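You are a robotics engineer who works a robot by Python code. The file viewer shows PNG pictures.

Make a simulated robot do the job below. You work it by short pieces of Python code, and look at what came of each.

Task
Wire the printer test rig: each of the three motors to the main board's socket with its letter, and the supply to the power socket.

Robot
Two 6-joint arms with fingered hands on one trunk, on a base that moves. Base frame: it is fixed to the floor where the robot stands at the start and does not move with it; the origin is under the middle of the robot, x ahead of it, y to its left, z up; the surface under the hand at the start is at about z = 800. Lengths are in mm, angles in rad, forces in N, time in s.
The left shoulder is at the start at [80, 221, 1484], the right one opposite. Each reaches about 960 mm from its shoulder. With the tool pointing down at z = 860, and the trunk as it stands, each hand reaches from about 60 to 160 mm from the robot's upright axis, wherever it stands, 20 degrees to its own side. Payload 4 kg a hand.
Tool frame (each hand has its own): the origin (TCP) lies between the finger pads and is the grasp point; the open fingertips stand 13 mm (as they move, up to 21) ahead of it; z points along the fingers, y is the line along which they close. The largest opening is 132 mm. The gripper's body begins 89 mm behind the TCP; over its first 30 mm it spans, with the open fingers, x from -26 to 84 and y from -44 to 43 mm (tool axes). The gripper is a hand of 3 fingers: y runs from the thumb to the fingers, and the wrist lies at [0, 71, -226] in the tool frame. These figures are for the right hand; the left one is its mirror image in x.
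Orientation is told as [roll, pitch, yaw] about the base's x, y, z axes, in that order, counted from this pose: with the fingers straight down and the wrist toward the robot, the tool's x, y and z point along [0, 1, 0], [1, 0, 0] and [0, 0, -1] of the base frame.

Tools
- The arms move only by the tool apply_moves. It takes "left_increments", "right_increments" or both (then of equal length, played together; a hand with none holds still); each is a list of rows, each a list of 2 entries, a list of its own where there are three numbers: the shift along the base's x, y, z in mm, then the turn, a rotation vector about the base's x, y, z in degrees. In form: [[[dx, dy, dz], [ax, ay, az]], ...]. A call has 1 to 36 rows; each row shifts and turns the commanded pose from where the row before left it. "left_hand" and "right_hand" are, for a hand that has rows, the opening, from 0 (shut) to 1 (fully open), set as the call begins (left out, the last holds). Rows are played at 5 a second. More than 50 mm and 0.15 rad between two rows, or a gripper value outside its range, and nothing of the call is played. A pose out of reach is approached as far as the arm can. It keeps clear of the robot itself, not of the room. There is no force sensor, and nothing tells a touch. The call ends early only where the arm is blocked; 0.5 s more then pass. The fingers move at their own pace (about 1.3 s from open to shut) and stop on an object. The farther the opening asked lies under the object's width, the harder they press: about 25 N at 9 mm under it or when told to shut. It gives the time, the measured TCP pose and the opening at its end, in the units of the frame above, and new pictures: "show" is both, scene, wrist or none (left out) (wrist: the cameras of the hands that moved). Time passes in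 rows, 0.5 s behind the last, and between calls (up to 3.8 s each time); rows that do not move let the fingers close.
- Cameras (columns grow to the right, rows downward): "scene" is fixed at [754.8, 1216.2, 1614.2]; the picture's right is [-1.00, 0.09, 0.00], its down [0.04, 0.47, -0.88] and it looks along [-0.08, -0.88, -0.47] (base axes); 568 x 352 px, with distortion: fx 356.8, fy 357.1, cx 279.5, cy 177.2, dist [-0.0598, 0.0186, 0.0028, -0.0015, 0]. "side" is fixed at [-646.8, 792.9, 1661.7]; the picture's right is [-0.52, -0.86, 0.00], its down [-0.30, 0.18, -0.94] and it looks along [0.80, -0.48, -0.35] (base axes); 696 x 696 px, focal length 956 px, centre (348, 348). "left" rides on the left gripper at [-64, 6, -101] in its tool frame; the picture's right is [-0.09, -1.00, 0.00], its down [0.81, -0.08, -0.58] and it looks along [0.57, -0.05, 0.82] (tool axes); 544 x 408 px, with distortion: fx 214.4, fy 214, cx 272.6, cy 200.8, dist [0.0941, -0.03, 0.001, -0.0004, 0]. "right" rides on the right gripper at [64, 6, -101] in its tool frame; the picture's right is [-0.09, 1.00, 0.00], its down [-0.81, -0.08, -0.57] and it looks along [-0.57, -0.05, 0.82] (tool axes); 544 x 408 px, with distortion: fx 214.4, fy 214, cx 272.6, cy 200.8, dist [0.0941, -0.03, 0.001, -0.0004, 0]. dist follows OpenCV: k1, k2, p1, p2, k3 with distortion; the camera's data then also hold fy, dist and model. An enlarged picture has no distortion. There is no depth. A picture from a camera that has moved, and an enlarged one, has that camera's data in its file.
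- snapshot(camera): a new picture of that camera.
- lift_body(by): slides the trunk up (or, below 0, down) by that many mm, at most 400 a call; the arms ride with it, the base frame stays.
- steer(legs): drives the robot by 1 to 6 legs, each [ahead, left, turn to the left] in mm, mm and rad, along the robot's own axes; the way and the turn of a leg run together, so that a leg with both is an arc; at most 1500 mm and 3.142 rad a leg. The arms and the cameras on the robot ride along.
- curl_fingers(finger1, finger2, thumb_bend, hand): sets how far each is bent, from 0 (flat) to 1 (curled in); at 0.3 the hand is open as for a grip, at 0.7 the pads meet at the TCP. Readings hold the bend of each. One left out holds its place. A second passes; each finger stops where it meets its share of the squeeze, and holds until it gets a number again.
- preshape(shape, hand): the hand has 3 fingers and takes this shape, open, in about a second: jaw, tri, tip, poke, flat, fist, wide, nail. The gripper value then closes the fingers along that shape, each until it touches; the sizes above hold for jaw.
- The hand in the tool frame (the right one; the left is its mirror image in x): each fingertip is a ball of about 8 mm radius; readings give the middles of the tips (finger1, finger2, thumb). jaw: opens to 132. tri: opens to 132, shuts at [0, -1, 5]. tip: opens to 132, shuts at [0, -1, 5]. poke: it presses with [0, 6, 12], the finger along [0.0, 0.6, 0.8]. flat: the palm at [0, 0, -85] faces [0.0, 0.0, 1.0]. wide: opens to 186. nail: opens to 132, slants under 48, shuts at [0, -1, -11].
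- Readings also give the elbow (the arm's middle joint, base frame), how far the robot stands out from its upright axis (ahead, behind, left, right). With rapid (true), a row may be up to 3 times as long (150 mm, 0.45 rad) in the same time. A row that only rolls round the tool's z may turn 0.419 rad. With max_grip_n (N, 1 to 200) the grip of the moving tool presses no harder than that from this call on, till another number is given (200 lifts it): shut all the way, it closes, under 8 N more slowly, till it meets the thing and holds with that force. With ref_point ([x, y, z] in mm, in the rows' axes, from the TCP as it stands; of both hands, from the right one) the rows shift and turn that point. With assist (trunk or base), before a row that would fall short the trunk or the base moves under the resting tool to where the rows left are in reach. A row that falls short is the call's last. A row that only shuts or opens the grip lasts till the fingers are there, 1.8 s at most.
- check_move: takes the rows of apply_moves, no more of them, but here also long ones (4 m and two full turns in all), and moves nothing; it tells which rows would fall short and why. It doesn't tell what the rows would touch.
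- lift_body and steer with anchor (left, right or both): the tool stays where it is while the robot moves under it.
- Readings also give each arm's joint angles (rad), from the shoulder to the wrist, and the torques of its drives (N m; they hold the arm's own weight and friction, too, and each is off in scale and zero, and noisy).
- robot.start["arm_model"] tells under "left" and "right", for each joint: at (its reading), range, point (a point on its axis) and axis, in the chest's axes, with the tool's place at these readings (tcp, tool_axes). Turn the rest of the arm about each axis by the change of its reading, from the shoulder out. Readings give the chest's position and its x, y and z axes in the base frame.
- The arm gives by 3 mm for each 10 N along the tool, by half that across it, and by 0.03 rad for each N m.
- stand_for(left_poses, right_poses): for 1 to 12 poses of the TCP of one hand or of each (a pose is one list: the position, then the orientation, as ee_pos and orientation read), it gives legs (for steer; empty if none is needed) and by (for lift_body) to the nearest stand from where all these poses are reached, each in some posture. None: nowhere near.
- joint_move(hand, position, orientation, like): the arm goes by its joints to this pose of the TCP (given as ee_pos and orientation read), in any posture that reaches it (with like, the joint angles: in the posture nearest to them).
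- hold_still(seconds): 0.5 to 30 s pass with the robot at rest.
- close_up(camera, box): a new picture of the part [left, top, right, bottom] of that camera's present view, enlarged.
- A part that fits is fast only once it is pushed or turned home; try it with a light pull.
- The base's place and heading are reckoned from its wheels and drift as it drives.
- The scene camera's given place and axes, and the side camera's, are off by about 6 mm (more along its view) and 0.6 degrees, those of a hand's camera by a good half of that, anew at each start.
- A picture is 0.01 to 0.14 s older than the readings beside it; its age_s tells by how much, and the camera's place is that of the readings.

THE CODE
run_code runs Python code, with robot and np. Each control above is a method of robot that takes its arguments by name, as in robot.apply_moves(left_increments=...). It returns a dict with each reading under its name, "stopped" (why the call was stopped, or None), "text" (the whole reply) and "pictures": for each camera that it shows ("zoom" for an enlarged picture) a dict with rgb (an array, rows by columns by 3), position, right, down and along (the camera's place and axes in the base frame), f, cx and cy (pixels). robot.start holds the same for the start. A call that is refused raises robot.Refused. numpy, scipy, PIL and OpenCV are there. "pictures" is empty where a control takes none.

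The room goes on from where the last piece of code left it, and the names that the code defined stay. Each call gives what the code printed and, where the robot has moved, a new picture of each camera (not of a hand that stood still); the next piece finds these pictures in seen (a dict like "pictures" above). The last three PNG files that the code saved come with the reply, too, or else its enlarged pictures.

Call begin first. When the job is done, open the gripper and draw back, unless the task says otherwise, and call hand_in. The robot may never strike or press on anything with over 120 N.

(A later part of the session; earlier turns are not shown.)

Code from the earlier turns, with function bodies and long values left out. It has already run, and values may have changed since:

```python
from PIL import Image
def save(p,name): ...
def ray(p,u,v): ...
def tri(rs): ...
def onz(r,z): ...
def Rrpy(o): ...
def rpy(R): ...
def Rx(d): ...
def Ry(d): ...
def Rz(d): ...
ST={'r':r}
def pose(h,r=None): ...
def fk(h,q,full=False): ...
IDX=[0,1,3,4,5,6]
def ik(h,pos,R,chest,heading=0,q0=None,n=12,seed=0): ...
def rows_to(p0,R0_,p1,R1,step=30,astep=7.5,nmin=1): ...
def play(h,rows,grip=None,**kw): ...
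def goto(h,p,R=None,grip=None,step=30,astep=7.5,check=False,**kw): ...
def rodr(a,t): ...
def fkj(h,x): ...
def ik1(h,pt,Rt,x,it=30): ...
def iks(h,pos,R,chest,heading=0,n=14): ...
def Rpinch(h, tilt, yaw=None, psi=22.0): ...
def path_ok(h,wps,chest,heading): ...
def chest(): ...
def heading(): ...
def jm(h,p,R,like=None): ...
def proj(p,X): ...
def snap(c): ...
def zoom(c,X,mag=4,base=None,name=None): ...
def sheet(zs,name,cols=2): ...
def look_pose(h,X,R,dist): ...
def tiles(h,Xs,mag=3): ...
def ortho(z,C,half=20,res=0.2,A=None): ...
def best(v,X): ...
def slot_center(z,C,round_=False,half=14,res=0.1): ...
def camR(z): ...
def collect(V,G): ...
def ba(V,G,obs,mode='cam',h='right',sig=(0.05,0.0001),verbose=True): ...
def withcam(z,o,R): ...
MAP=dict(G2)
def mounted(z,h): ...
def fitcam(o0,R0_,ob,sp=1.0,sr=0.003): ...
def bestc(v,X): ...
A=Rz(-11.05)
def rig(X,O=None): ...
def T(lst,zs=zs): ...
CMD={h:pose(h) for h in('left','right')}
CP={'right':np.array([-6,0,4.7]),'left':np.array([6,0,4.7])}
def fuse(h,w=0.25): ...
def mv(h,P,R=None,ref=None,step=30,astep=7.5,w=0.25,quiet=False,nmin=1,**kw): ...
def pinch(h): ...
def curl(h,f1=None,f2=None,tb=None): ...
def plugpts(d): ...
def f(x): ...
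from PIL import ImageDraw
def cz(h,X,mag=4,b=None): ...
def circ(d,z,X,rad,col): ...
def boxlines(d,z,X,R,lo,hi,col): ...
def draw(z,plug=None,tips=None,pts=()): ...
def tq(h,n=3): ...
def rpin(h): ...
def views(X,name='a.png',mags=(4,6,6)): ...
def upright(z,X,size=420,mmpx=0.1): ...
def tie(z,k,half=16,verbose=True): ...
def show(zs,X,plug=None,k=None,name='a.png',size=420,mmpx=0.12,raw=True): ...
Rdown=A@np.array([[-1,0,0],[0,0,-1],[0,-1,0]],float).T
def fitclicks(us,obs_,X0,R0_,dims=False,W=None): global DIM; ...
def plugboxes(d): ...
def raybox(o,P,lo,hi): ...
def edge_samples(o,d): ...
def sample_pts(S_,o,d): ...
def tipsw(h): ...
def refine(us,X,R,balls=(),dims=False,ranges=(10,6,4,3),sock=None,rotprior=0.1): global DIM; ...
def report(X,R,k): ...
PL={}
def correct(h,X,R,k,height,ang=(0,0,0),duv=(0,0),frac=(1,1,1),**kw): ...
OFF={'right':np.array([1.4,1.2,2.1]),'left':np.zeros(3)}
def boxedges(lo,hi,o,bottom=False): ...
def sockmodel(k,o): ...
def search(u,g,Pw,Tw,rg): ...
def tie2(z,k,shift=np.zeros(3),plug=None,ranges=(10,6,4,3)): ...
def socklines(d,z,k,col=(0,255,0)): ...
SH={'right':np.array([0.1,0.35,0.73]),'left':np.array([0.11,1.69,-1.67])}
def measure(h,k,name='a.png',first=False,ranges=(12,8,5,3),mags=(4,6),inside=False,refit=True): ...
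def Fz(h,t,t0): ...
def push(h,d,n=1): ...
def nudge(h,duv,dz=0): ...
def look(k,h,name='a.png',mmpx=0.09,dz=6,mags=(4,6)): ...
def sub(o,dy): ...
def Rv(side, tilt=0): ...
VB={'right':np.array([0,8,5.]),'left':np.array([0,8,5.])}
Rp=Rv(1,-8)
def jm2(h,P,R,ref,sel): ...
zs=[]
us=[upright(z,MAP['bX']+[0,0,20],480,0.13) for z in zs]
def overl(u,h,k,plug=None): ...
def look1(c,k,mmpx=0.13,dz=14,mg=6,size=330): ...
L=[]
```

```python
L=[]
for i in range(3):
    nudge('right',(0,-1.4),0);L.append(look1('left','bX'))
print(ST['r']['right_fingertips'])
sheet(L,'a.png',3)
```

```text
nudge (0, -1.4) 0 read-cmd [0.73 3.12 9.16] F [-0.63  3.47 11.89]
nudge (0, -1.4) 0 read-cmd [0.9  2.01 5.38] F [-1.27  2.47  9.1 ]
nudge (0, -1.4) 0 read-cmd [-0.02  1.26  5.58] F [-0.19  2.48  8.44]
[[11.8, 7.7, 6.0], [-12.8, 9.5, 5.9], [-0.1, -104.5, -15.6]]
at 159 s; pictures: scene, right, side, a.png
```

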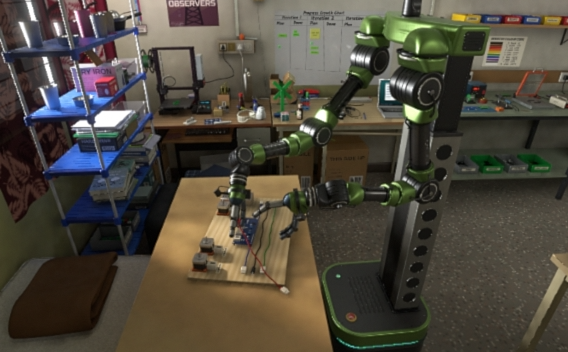

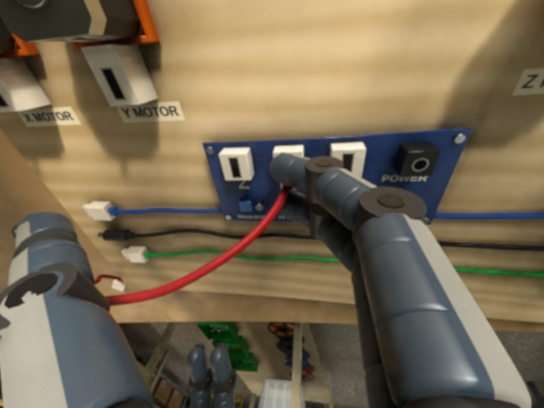

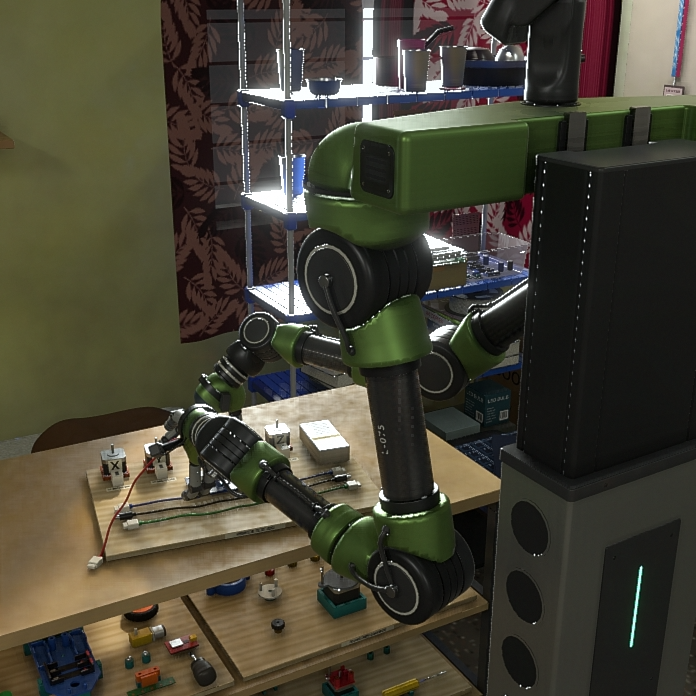

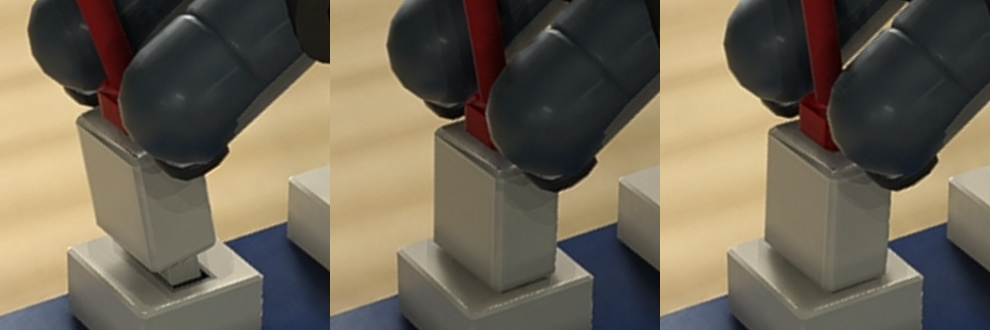

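```python
nudge('right',(0,0.3),-3);L=[look1('left','bX')]
nudge('right',(0,0.5),9);nudge('right',(0,0),8);L.append(look1('left','bX'))
mv('right',pinch('right')+A@[0,-25,5],step=8)
L.append(look1('left','bX'))
PL['X'],PL['R']=MAP['bX']+[0,0,0.2],Rdown
X,R=measure('right','bX',inside=True,ranges=(10,8,5,3),mags=(3,6),name='b.png')
sheet(L,'a.png',3)
```

```text
nudge (0, 0.3) -3 read-cmd [0.19 0.9  4.38] F [-2.15 -3.13  8.64]
nudge (0, 0.5) 9 read-cmd [-1.14 -0.07  0.18] F [ 0.07 -0.16  1.25]
nudge (0, 0) 8 read-cmd [-0.53  1.47  0.18] F [-0.21 -0.51  0.64]
right pinch [792.56 165.88 874.34] read-cmd [ 0.65 -0.1  -1.21] q [-0.494, 0.656, 0.0, 1.061, 0.665, -1.192, 2.175]
 tie2 bX shift [-0.58  1.15  1.32] n 85 med 0.22
 tie2 bX shift [-0.95  0.31 -1.4 ] n 97 med 0.91
edges [106, 89] median res px 0.37 
tip rel slot (u,v,z) [ 0.7   0.24 -7.28] angles about u,v,z [-0.82 -2.2   0.09]
at 162 s; pictures: scene, right, side, b.png, a.png
```

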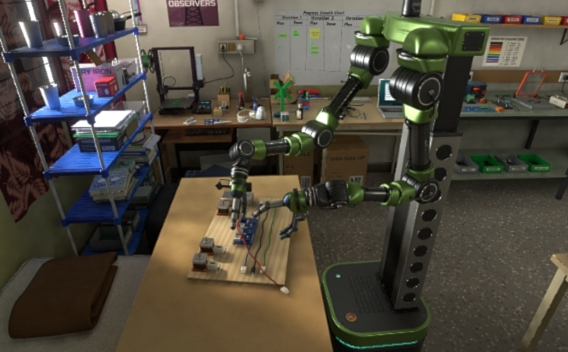

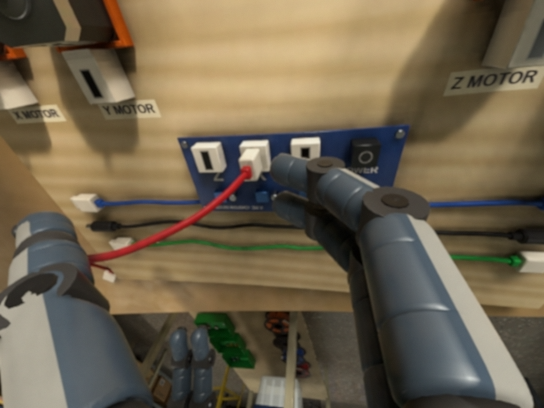

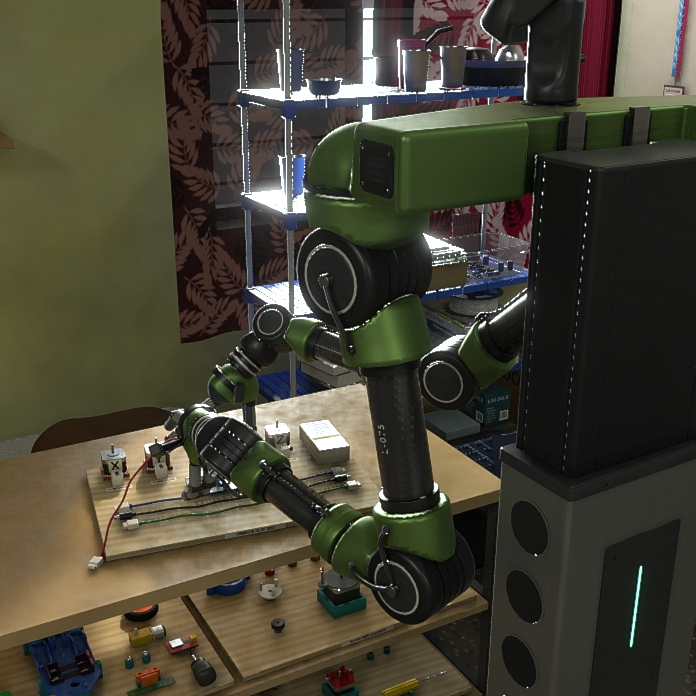

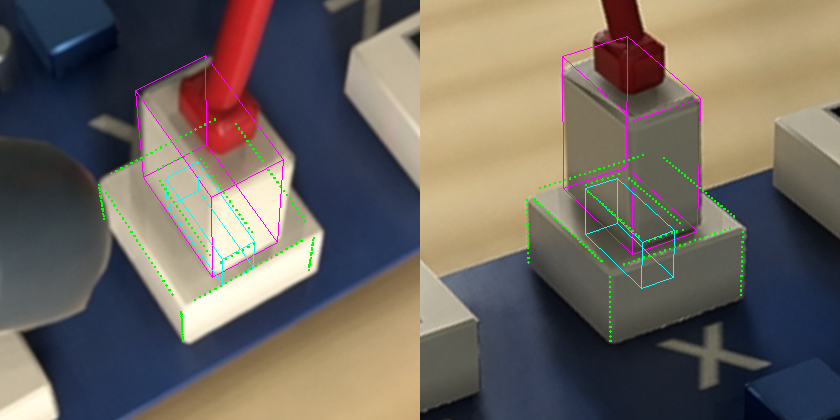

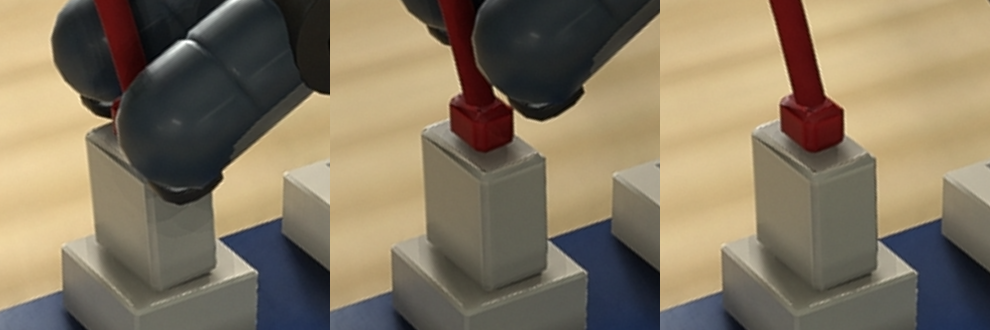

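```python
mv('right',MAP['bX']+A@[0,-60,90],ref=VB['right'],step=15)
mv('right',MAP['bX']+A@[-10,-100,175],ref=VB['right'],step=25)
curl('right',0,0.6,0.66)
jm2('right',[700,30,990],Rpinch('right',10,psi=25),CP['right'],lambda x:x[4]<0 and x[5]<0)
mv('right',[650,20,880],Rpinch('right',15,psi=25))
z=cz('right',[660,0,817],2.5)
def topview(z,C,half=50,res=0.2,name='a.png',extra=None):
    im,P=ortho(z,C,half,res);n=im.shape[0];im=Image.fromarray(im);d=ImageDraw.Draw(im)
    for g in range(-int(half//10)*10,int(half)+1,10):
        c=(n-1)/2-g/res;d.line([(0,c),(6,c)],fill=(255,255,0));d.text((8,c-5),str(g),fill=(255,255,0));d.line([(c,0),(c,6)],fill=(255,255,0));d.text((c-6,8),str(g),fill=(255,255,0))
    TV.update(C=np.array(C,float),n=n,res=res)
    if name: im.save(name)
    return np.array(im)
TV={}
def tv(px,py): return TV['C']-(px-(TV['n']-1)/2)*TV['res']*A[:,1]-(py-(TV['n']-1)/2)*TV['res']*A[:,0]
topview(z,[660,0,821],55,0.2);
```

```text
right pinch [786.22 135.4  923.74] read-cmd [-1.3  -0.54 -0.94] q [-0.454, 0.613, 0.0, 1.283, 0.651, -1.356, 2.253]
right pinch [ 769.29   98.37 1008.77] read-cmd [ 0.89  0.7  -0.84] q [-0.405, 0.613, 0.0, 1.548, 0.66, -1.592, 2.381]
right tips [[12.4, 74.0, 4.2], [-12.3, 23.6, 5.4], [-1.0, -20.0, 7.2]] [0.3, 0.6, 0.66]
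right None [700.9, 24.3, 995.7] [-0.597, 0.429, 0.0, 1.848, -0.326, -1.705, -2.986]
right pinch [650.1   20.08 880.11] read-cmd [0.38 0.35 0.45] q [-0.675, 0.223, 0.0, 1.796, -0.419, -1.538, -2.885]
at 175 s; pictures: scene, right, side, a.png
```

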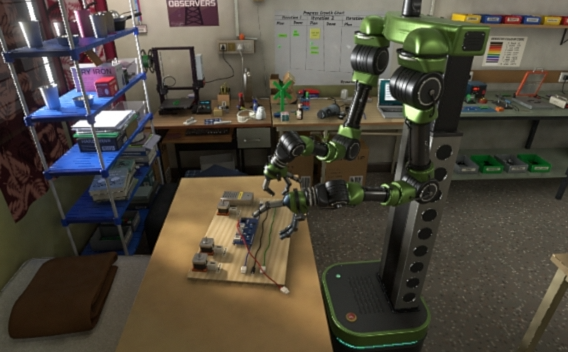

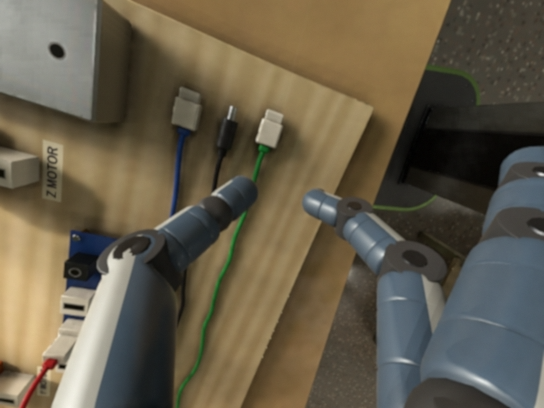

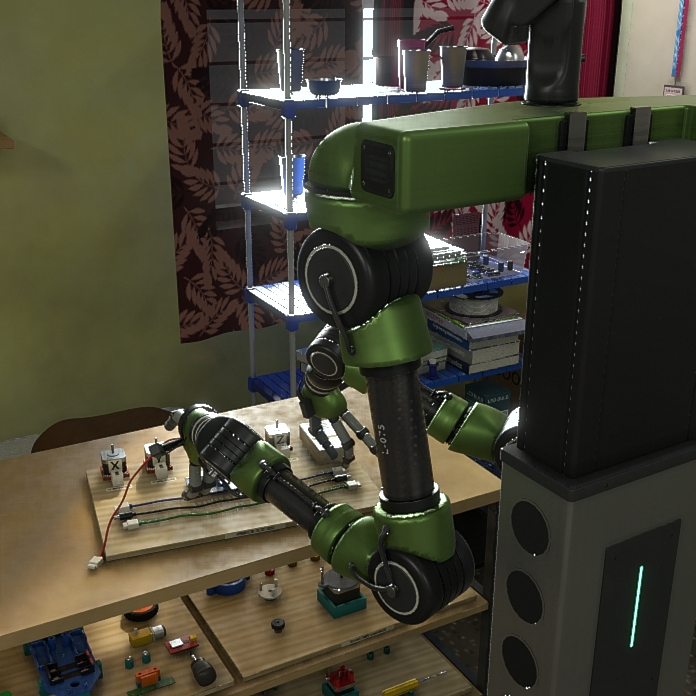

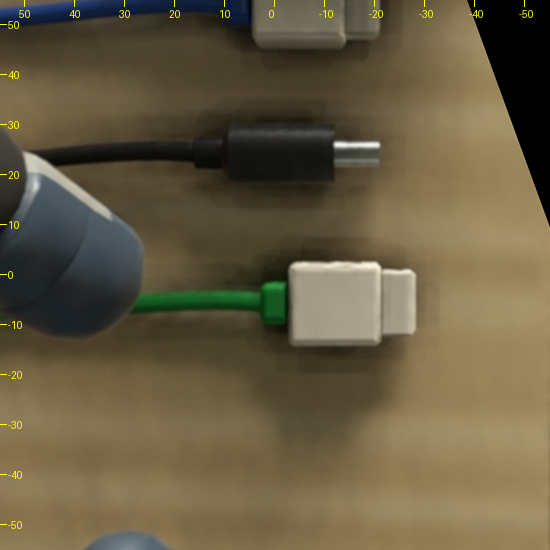

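```python
PSI=25.
def tipw(h,i): return tipsw(h)[i]
def down(h,P,z0,zmin,thr=3.0,step=1.0):
    mv(h,[P[0],P[1],z0],w=0,step=8,quiet=True);t0=tq(h,2);zz=z0
    while zz>zmin:
        zz-=step;mv(h,[P[0],P[1],zz],w=0,quiet=True);F=Fz(h,np.array(ST['r'][h+'_joint torques'])[IDX],t0)
        print('z',zz,'read',rpin(h)[2].round(1),'F',F)
        if F[2]>thr:break
    return zz
Pg=tv(330,303)+A@[2.2,0,0]
curl('right',0,0.6,0.675)
mv('right',[Pg[0],Pg[1],840],Rpinch('right',12,psi=PSI),step=15)
z=cz('right',Pg,4);L=[draw(z,None,'right')]
zz=down('right',Pg,826,818)
z=cz('right',Pg,4);L.append(draw(z,None,'right'));sheet(L,'a.png')
```

```text
right tips [[11.3, 103.8, -13.2], [-12.3, 23.6, 5.4], [-0.1, -14.3, 4.7]] [0.0, 0.6, 0.67]
right pinch [654.53 -10.51 839.69] read-cmd [ 0.4  -1.13 -1.23] q [-0.59, 0.134, 0.0, 1.792, -0.346, -1.393, -2.901]
z 825.0 read 824.6 F [ 0.06 -0.38 -0.82]
z 824.0 read 824.5 F [-0.39 -0.16  0.56]
z 823.0 read 823.6 F [-0.58 -0.67  1.13]
z 822.0 read 822.7 F [-0.67  0.14  3.23]
at 181 s; pictures: scene, right, side, a.png
```

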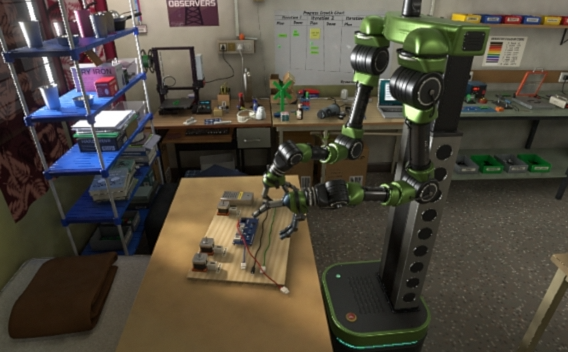

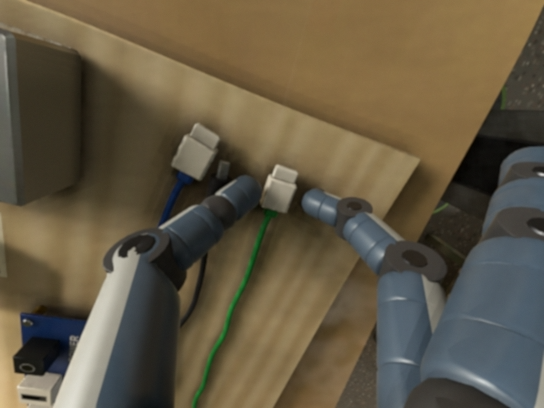

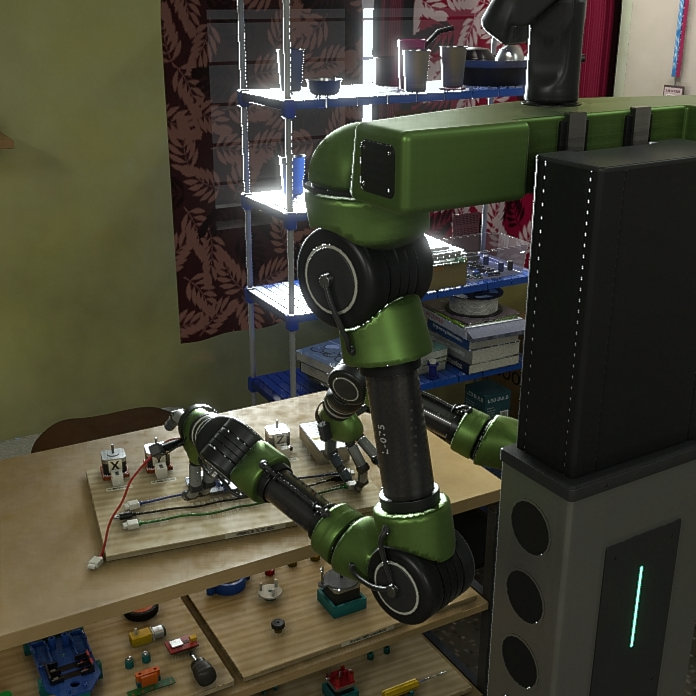

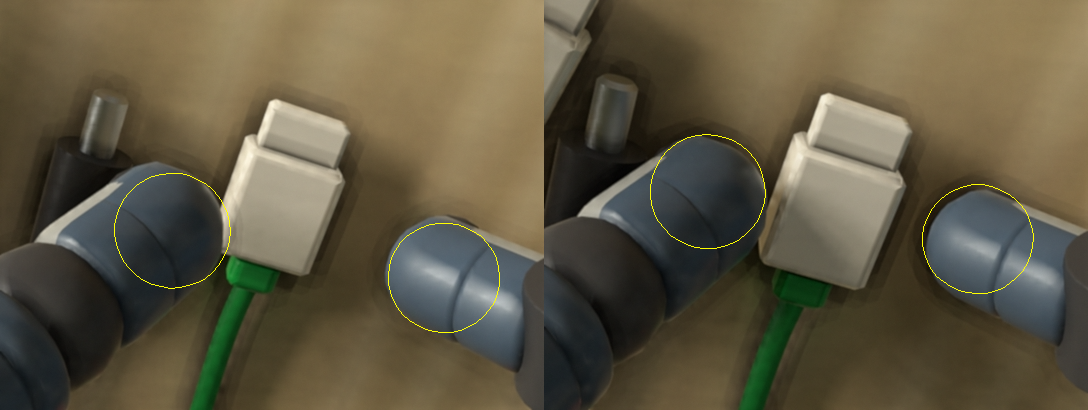

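```python
h='right'
mv(h,[Pg[0],Pg[1],823],w=0,quiet=True)
curl(h,None,0.76,None)
P2=Pg+A@[-38,3,0]
mv(h,[Pg[0],Pg[1],827],w=0,quiet=True);mv(h,[P2[0],P2[1],827],w=0,step=10,quiet=True);mv(h,[P2[0],P2[1],823.5],w=0,quiet=True)
z=cz(h,P2,4);L=[z['rgb']]
curl(h,None,0.6,0.64)
mv(h,[P2[0],P2[1],842],step=8)
mv(h,[P2[0],P2[1],842],Rpinch(h,52,psi=PSI))
z=cz(h,[P2[0],P2[1],820],3)
L.append(topview(z,[P2[0],P2[1],822],30,0.146,None));sheet(L,'a.png')
```

```text
right tips [[11.3, 103.8, -13.2], [-12.6, 7.7, 2.1], [0.1, -15.4, 5.1]] [0.0, 0.71, 0.66]
right tips [[11.3, 103.8, -13.2], [-12.2, 24.9, 4.6], [-0.1, -20.8, 3.7]] [0.0, 0.6, 0.64]
right pinch [617.71   0.14 842.07] read-cmd [0.01 0.54 0.27] q [-0.663, 0.075, 0.0, 1.874, -0.379, -1.438, -2.843]
right pinch [617.91   0.29 842.15] read-cmd [0.73 1.13 0.62] q [-0.852, 0.375, 0.0, 1.285, -0.824, -1.712, -2.932]
at 190 s; pictures: scene, right, side, a.png
```

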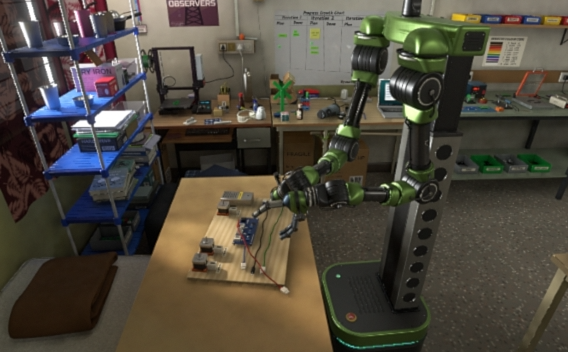

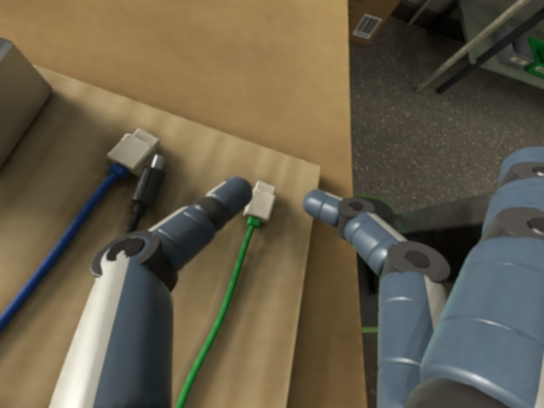

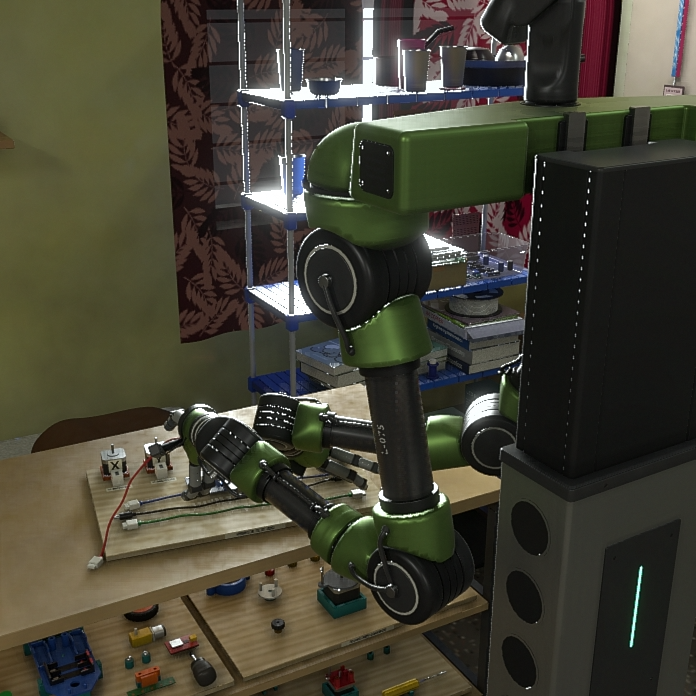

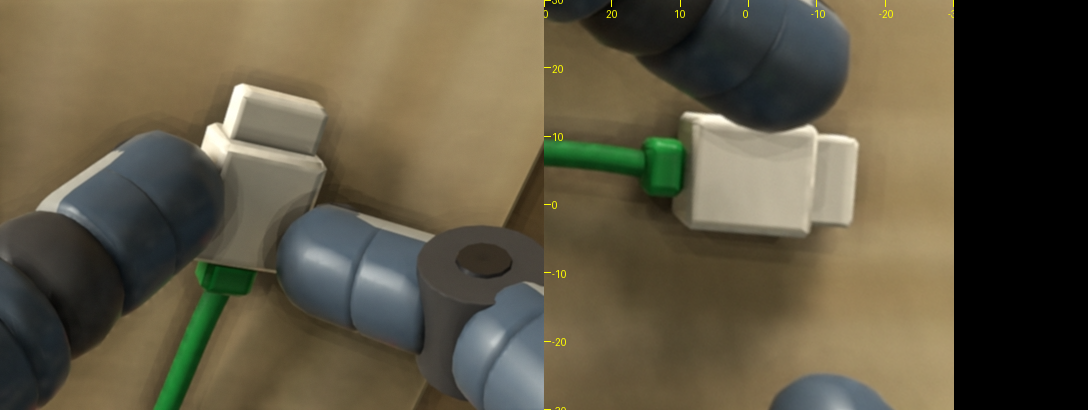

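```python
Pg=tv(190,177)+A@[1.7,0,0]
curl(h,None,0.6,0.675)
mv(h,[Pg[0],Pg[1],832],Rpinch(h,52,yaw=-15,psi=PSI),step=8)
zz=down(h,Pg,825,817,thr=3.5)
z=cz(h,Pg,4);L=[draw(z,None,h)]
curl(h,None,0.76,None)
z=cz(h,Pg,4);L.append(z['rgb'])
sheet(L,'a.png')
```

```text
right tips [[11.3, 103.8, -13.2], [-12.2, 24.9, 4.6], [0.1, -13.8, 3.6]] [0.0, 0.6, 0.67]
right pinch [623.5    1.19 832.28] read-cmd [-0.87  0.83  1.12] q [-0.829, 0.421, 0.0, 1.185, -0.81, -1.714, -2.866]
z 824.0 read 824.8 F [-0.28 -0.18  0.08]
z 823.0 read 823.6 F [-0.1   0.2   0.66]
z 822.0 read 822.9 F [ 0.76  0.01 -0.13]
z 821.0 read 823.2 F [-0.02  1.19  4.43]
right tips [[11.3, 103.8, -13.2], [-12.2, 7.0, -0.2], [-0.9, -19.2, 1.5]] [0.0, 0.72, 0.62]
at 197 s; pictures: scene, right, side, a.png
```

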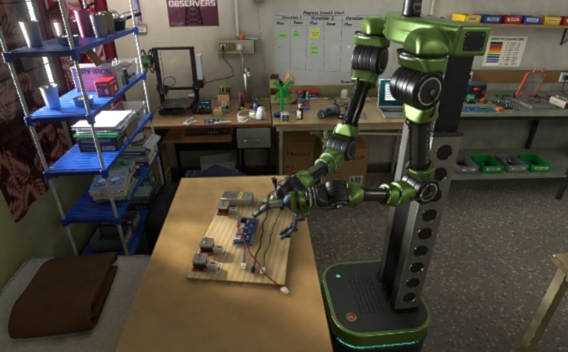

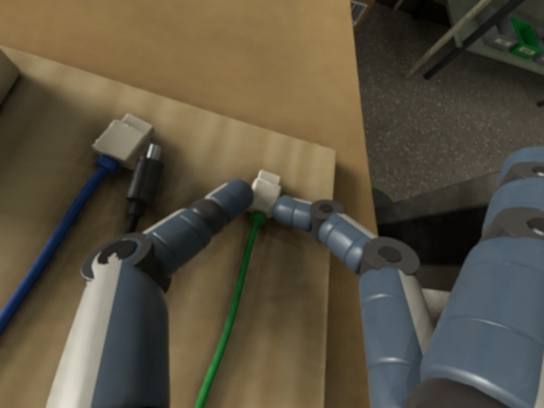

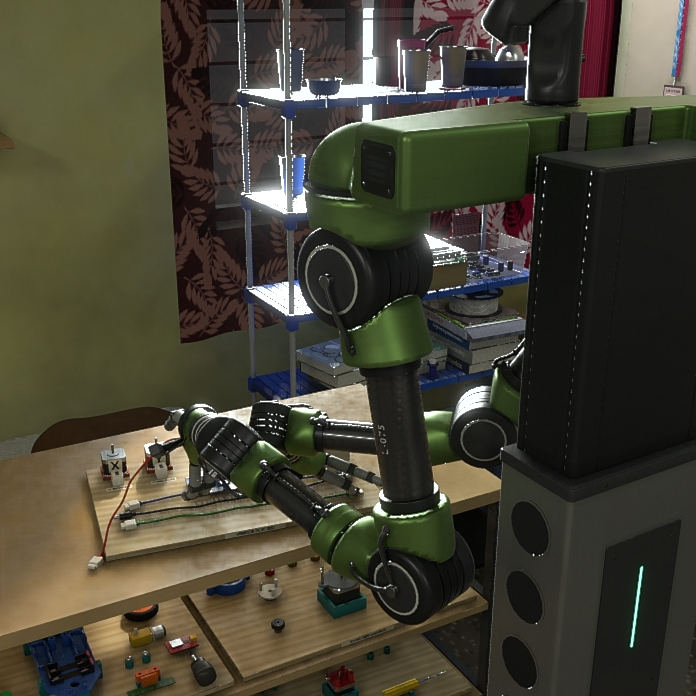

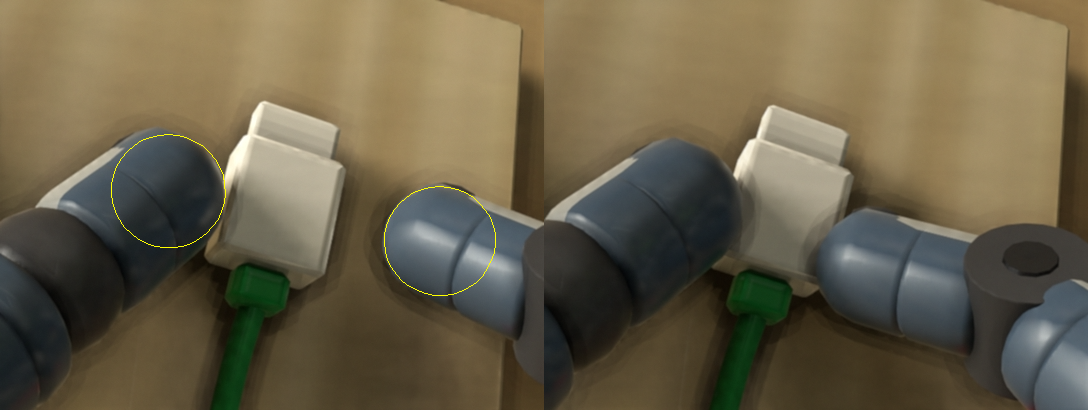

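```python
curl(h,None,0.78,0.76)
z=cz(h,Pg,4);L=[z['rgb']]
mv(h,[Pg[0],Pg[1],836],w=0,step=4)
z=cz(h,Pg+[0,0,12],4);L.append(z['rgb']);print(ST['r']['right_fingertips'])
sheet(L,'a.png')
```

```text
right tips [[11.3, 103.8, -13.2], [-12.4, 11.0, 1.2], [-0.4, -12.1, 5.0]] [0.0, 0.7, 0.69]
right pinch [623.73   0.99 836.  ] read-cmd [-0.38  0.42 -0.37] q [-0.829, 0.419, 0.0, 1.197, -0.812, -1.721, -2.873]
[[11.3, 103.8, -13.2], [-12.3, 5.8, 0.9], [-0.5, -4.2, 4.3]]
at 200 s; pictures: scene, right, side, a.png
```

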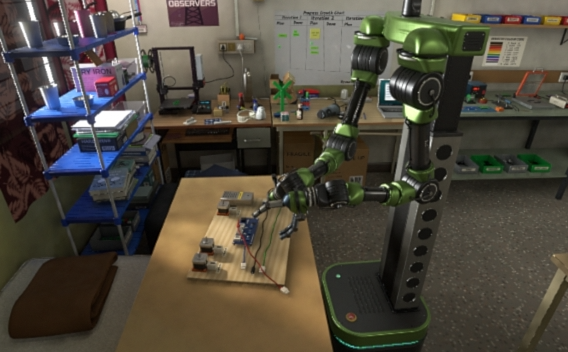

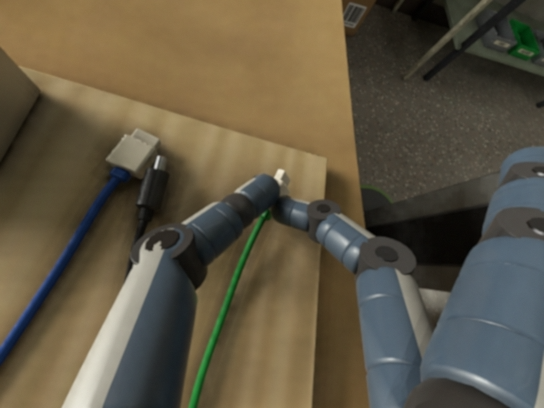

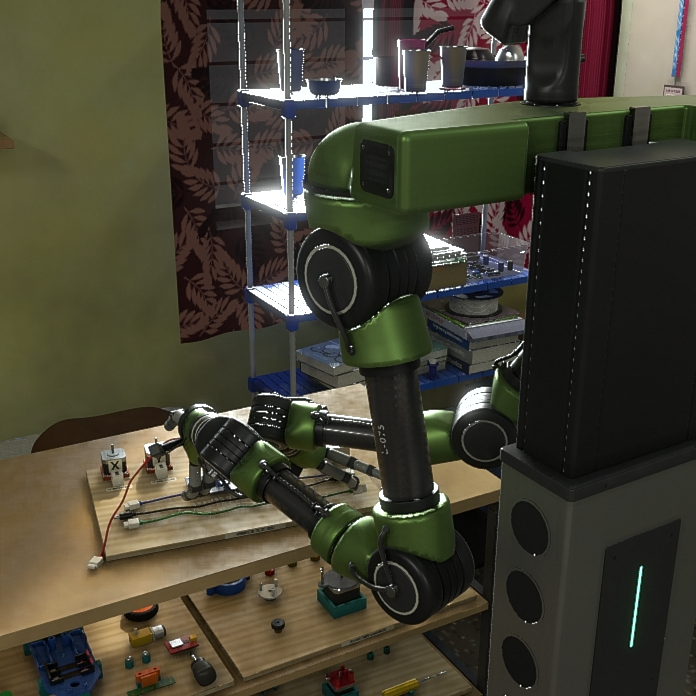

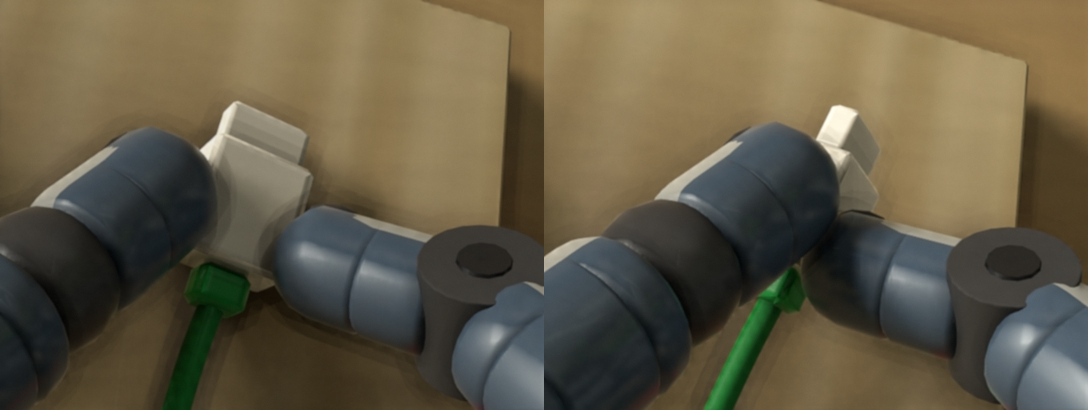

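```python
curl(h,None,0.6,0.62)
mv(h,[Pg[0],Pg[1],845],step=4)
z=cz(h,[Pg[0],Pg[1],820],3)
sheet([z,topview(z,[Pg[0],Pg[1],822],30,0.146,None)],'a.png')
```

```text
right tips [[11.3, 103.8, -13.2], [-11.5, 25.4, 4.7], [-0.8, -21.7, 3.6]] [0.0, 0.6, 0.62]
right pinch [623.83   0.94 844.96] read-cmd [ 0.42 -0.18 -0.17] q [-0.829, 0.419, 0.0, 1.223, -0.813, -1.738, -2.894]
at 202 s; pictures: scene, right, side, a.png
```

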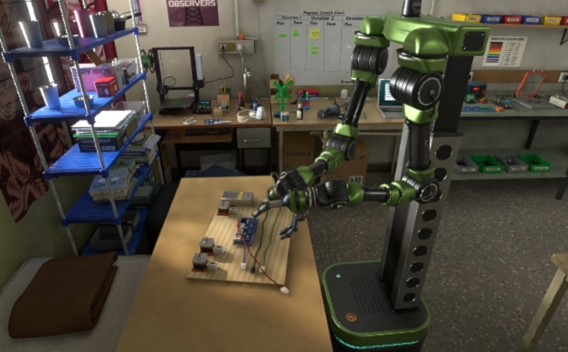

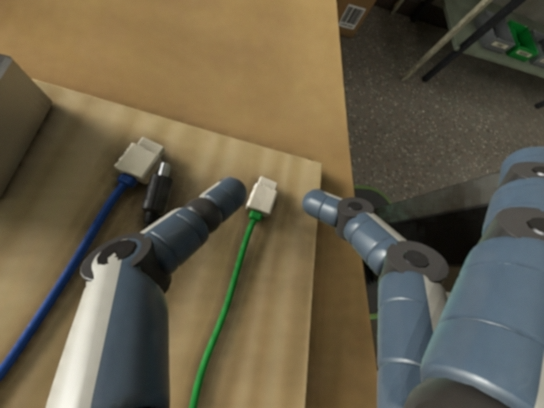

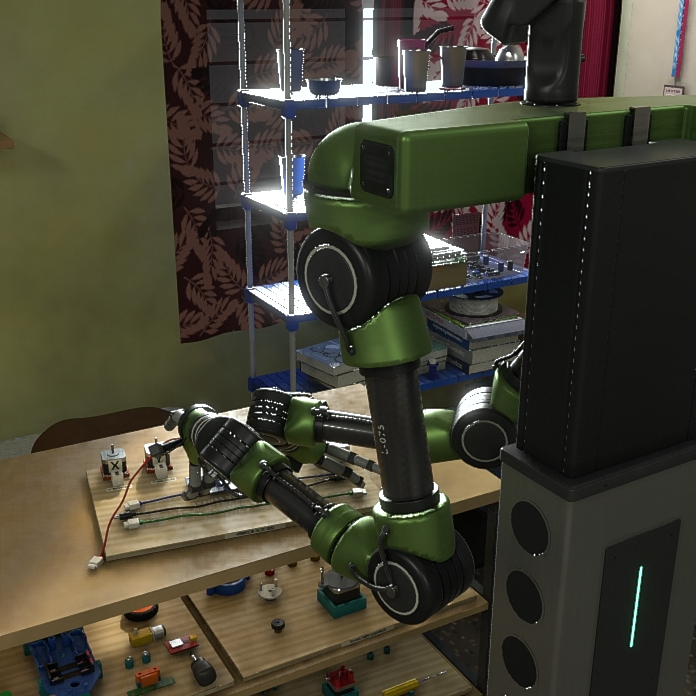

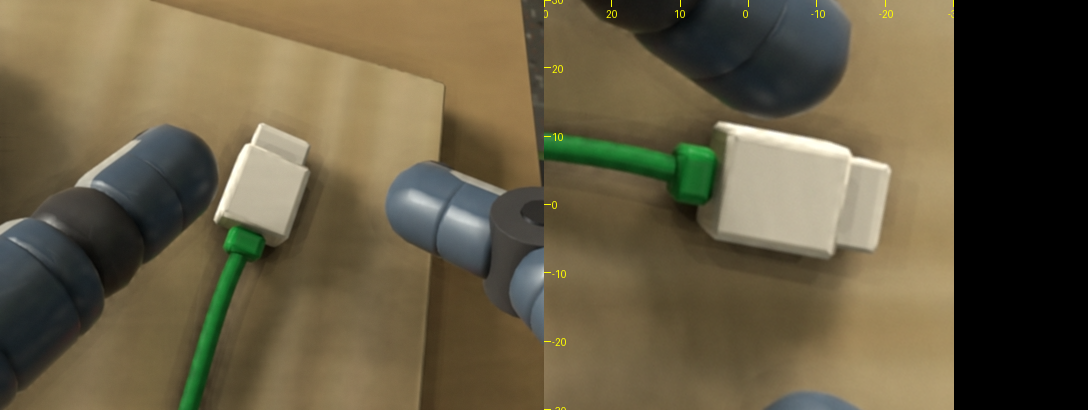

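```python
def pickpose(front,rear,back=10.5):
    F,Rr=tv(*front),tv(*rear);d=(Rr-F)/np.linalg.norm(Rr-F);return F+d*back,d
PSI=23.5
Pg,d=pickpose((297,202),(178,183));yaw=np.degrees(np.arctan2(d[1],d[0]))-90;print(Pg,yaw)
curl(h,None,0.615,0.645)
mv(h,[Pg[0],Pg[1],832],Rpinch(h,51,yaw=yaw,psi=PSI),step=8)
zz=down(h,Pg,825,817,thr=2.0)
z=cz(h,Pg,4);L=[draw(z,None,h)]
curl(h,None,0.655,0.662)
z=cz(h,Pg,4);L.append(z['rgb'])
sheet(L,'a.png')
```

```text
[625.11  -2.48 822.  ] -20.12149757717691
right tips [[11.3, 103.8, -13.2], [-12.3, 23.9, 4.7], [0.0, -18.9, 3.6]] [0.0, 0.61, 0.63]
right pinch [624.89  -2.15 831.99] read-cmd [-0.93  1.32 -0.03] q [-0.805, 0.442, 0.0, 1.161, -0.817, -1.745, -2.784]
z 824.0 read 826.1 F [-0.4   1.7   2.81]
right tips [[11.3, 103.8, -13.2], [-12.5, 17.2, 4.7], [-1.0, -16.2, 4.3]] [0.0, 0.65, 0.66]
at 207 s; pictures: scene, right, side, a.png
```

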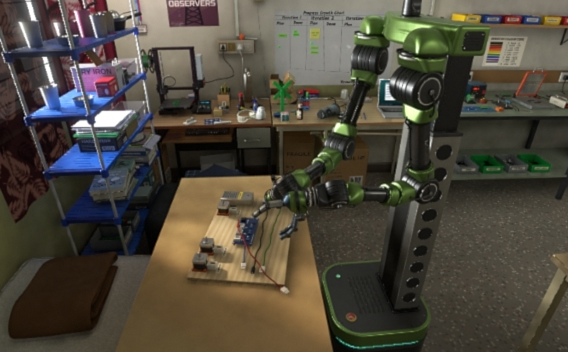

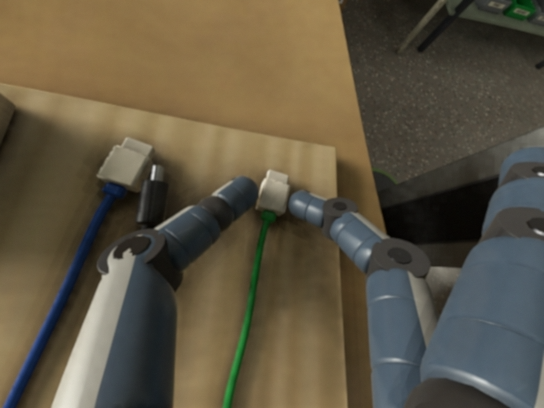

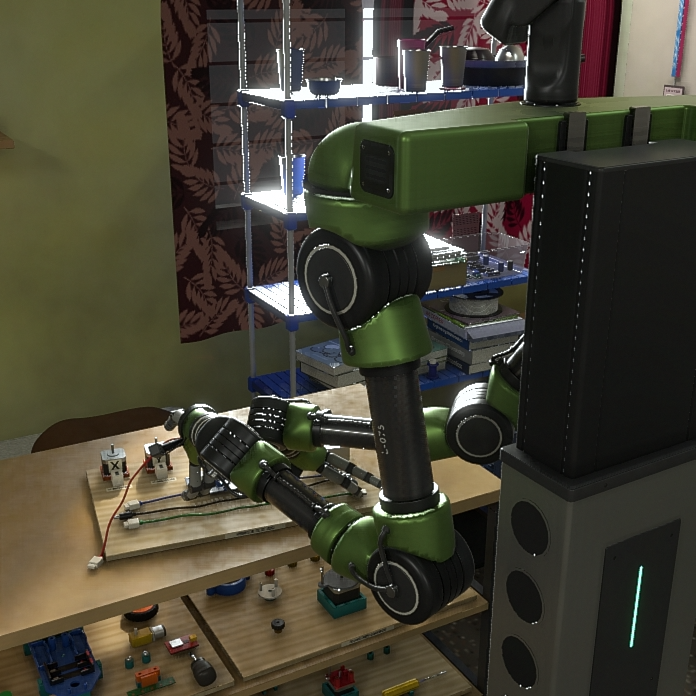

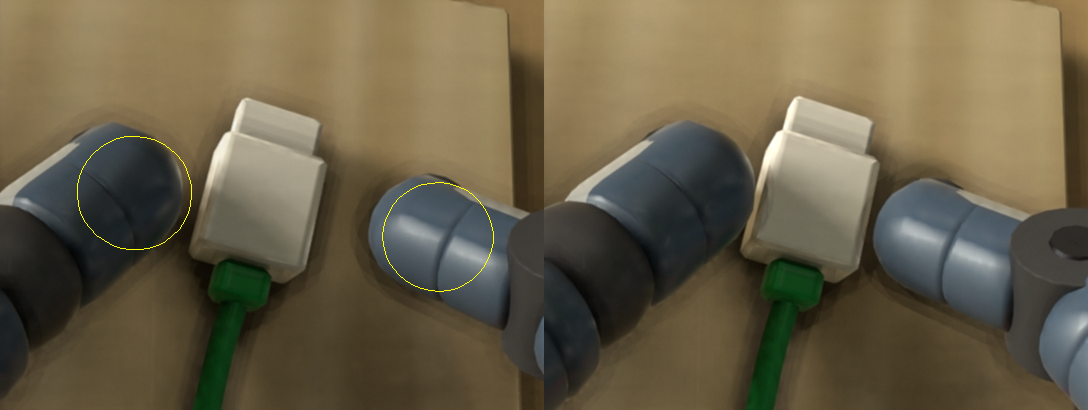

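```python
zz=down(h,Pg,826,818,thr=4.0)
curl(h,None,0.715,0.715)
z=cz(h,Pg,4);L=[z['rgb']]
mv(h,[Pg[0],Pg[1],836],w=0,step=4)
r=robot.hold_still(seconds=1);ST['r']=r
z=cz(h,Pg+[0,0,12],4);L.append(z['rgb']);print(ST['r']['right_fingertips'])
sheet(L,'a.png')
```

```text
z 825.0 read 826.6 F [-0.02 -0.04  0.33]
z 824.0 read 826.0 F [-0.52  0.71  0.89]
z 823.0 read 822.9 F [-0.31 -0.05 -0.01]
z 822.0 read 823.1 F [0.54 0.31 1.29]
z 821.0 read 822.8 F [-0.16 -1.42  3.86]
z 820.0 read 822.8 F [ 0.98 -1.52  8.98]
right tips [[11.3, 103.8, -13.2], [-12.3, 13.4, 6.8], [-0.1, -11.7, 6.0]] [0.0, 0.66, 0.7]
right pinch [625.11  -2.48 836.  ] read-cmd [ 0.38 -1.58  0.06] q [-0.803, 0.443, 0.0, 1.164, -0.817, -1.754, -2.786]
[[11.3, 103.8, -13.2], [-12.1, 13.3, 8.4], [-0.1, -11.7, 6.0]]
at 216 s; pictures: scene, right, side, a.png
```

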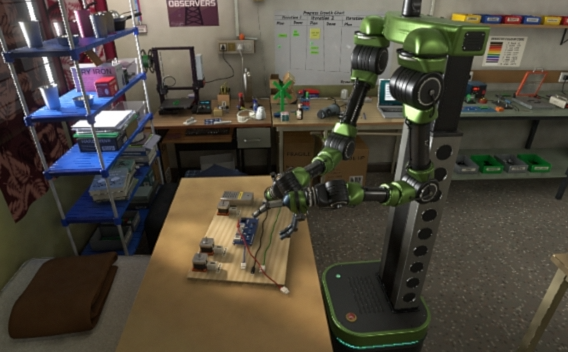

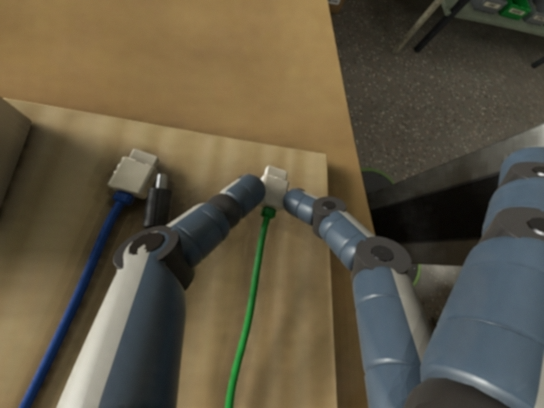

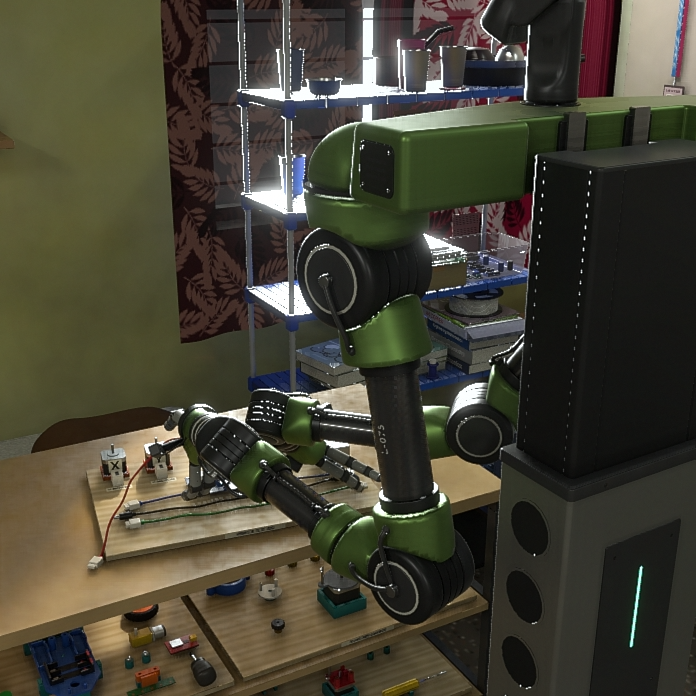

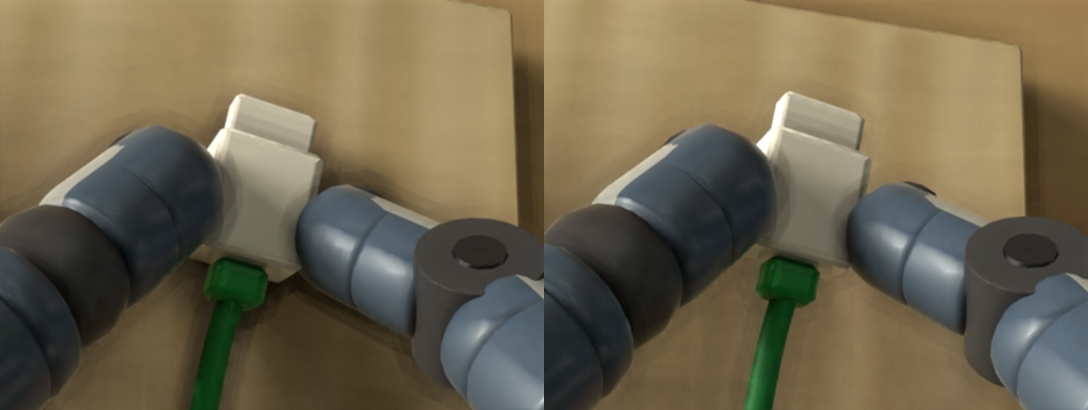

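```python
def inhand(h,back=10.5,up=4.5,tilt=51):
    # plug pose guess from the commanded hand pose
    p,Rc=CMD[h];Rp0=Rpinch(h,tilt,yaw=0,psi=PSI);s=1 if h=='right' else -1
    Rpl=Rz(180 if h=='right' else 0)
    Rrel=Rp0.T@Rpl;R=Rc@Rrel
    return pinch(h)+OFF[h]+R@[0,back,-up],R
mv(h,[640,45,885],Rpinch(h,25,yaw=-15,psi=PSI),step=15,astep=4)
mv(h,[700,95,905],Rpinch(h,-39,psi=PSI),step=15,astep=5)
mv('left',pinch('left')+A@[0,-15,0])
mv(h,MAP['bY']+A@[0,-5,55],step=15)
mv(h,MAP['bY']+A@[0,-5,30],step=10)
print(ST['r']['right_fingertips'])
PL['X'],PL['R']=inhand(h,back=12,up=5);PL['k']='bY'
X,R=measure(h,'bY',first=True,ranges=(25,18,12,8,5,3))
```

```text
right pinch [640.19  45.11 885.31] read-cmd [0.77 0.42 1.21] q [-0.777, 0.342, 0.0, 1.616, -0.59, -1.67, -2.8]
right pinch [700.14  94.54 905.17] read-cmd [ 0.53 -1.84  0.71] q [-0.417, 0.054, 0.0, 1.866, 0.298, -0.836, -2.761]
left pinch [693.26 270.21 924.16] read-cmd [ 0.63 -0.15  0.71] q [0.234, -0.375, 0.0, 2.187, 0.62, -0.4, 2.545]
right pinch [794.53 144.64 887.28] read-cmd [ 0.42 -0.64 -1.31] q [-0.433, 0.328, 0.0, 1.452, 0.325, -0.696, -2.803]
right pinch [794.3  144.71 862.54] read-cmd [-0.47 -0.34 -0.31] q [-0.435, 0.325, 0.0, 1.384, 0.353, -0.628, -2.838]
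[[11.3, 103.8, -13.2], [-11.8, 1.9, 4.4], [-0.8, -5.4, 3.7]]
tie bY 0.99 [0.62 0.85 1.5 ]
 tie2 bY shift [0.64 0.9  1.59] n 168 med 0.48
tie bY 0.99 [-0.61  1.44 -2.43]
 tie2 bY shift [-0.59  1.42 -2.39] n 184 med 0.65
edges [35, 53] median res px 0.31 
tip rel slot (u,v,z) [-3.64  1.42 14.44] angles about u,v,z [-1.96 -0.07  7.96]
at 226 s; pictures: scene, right, left, side, a.png
```

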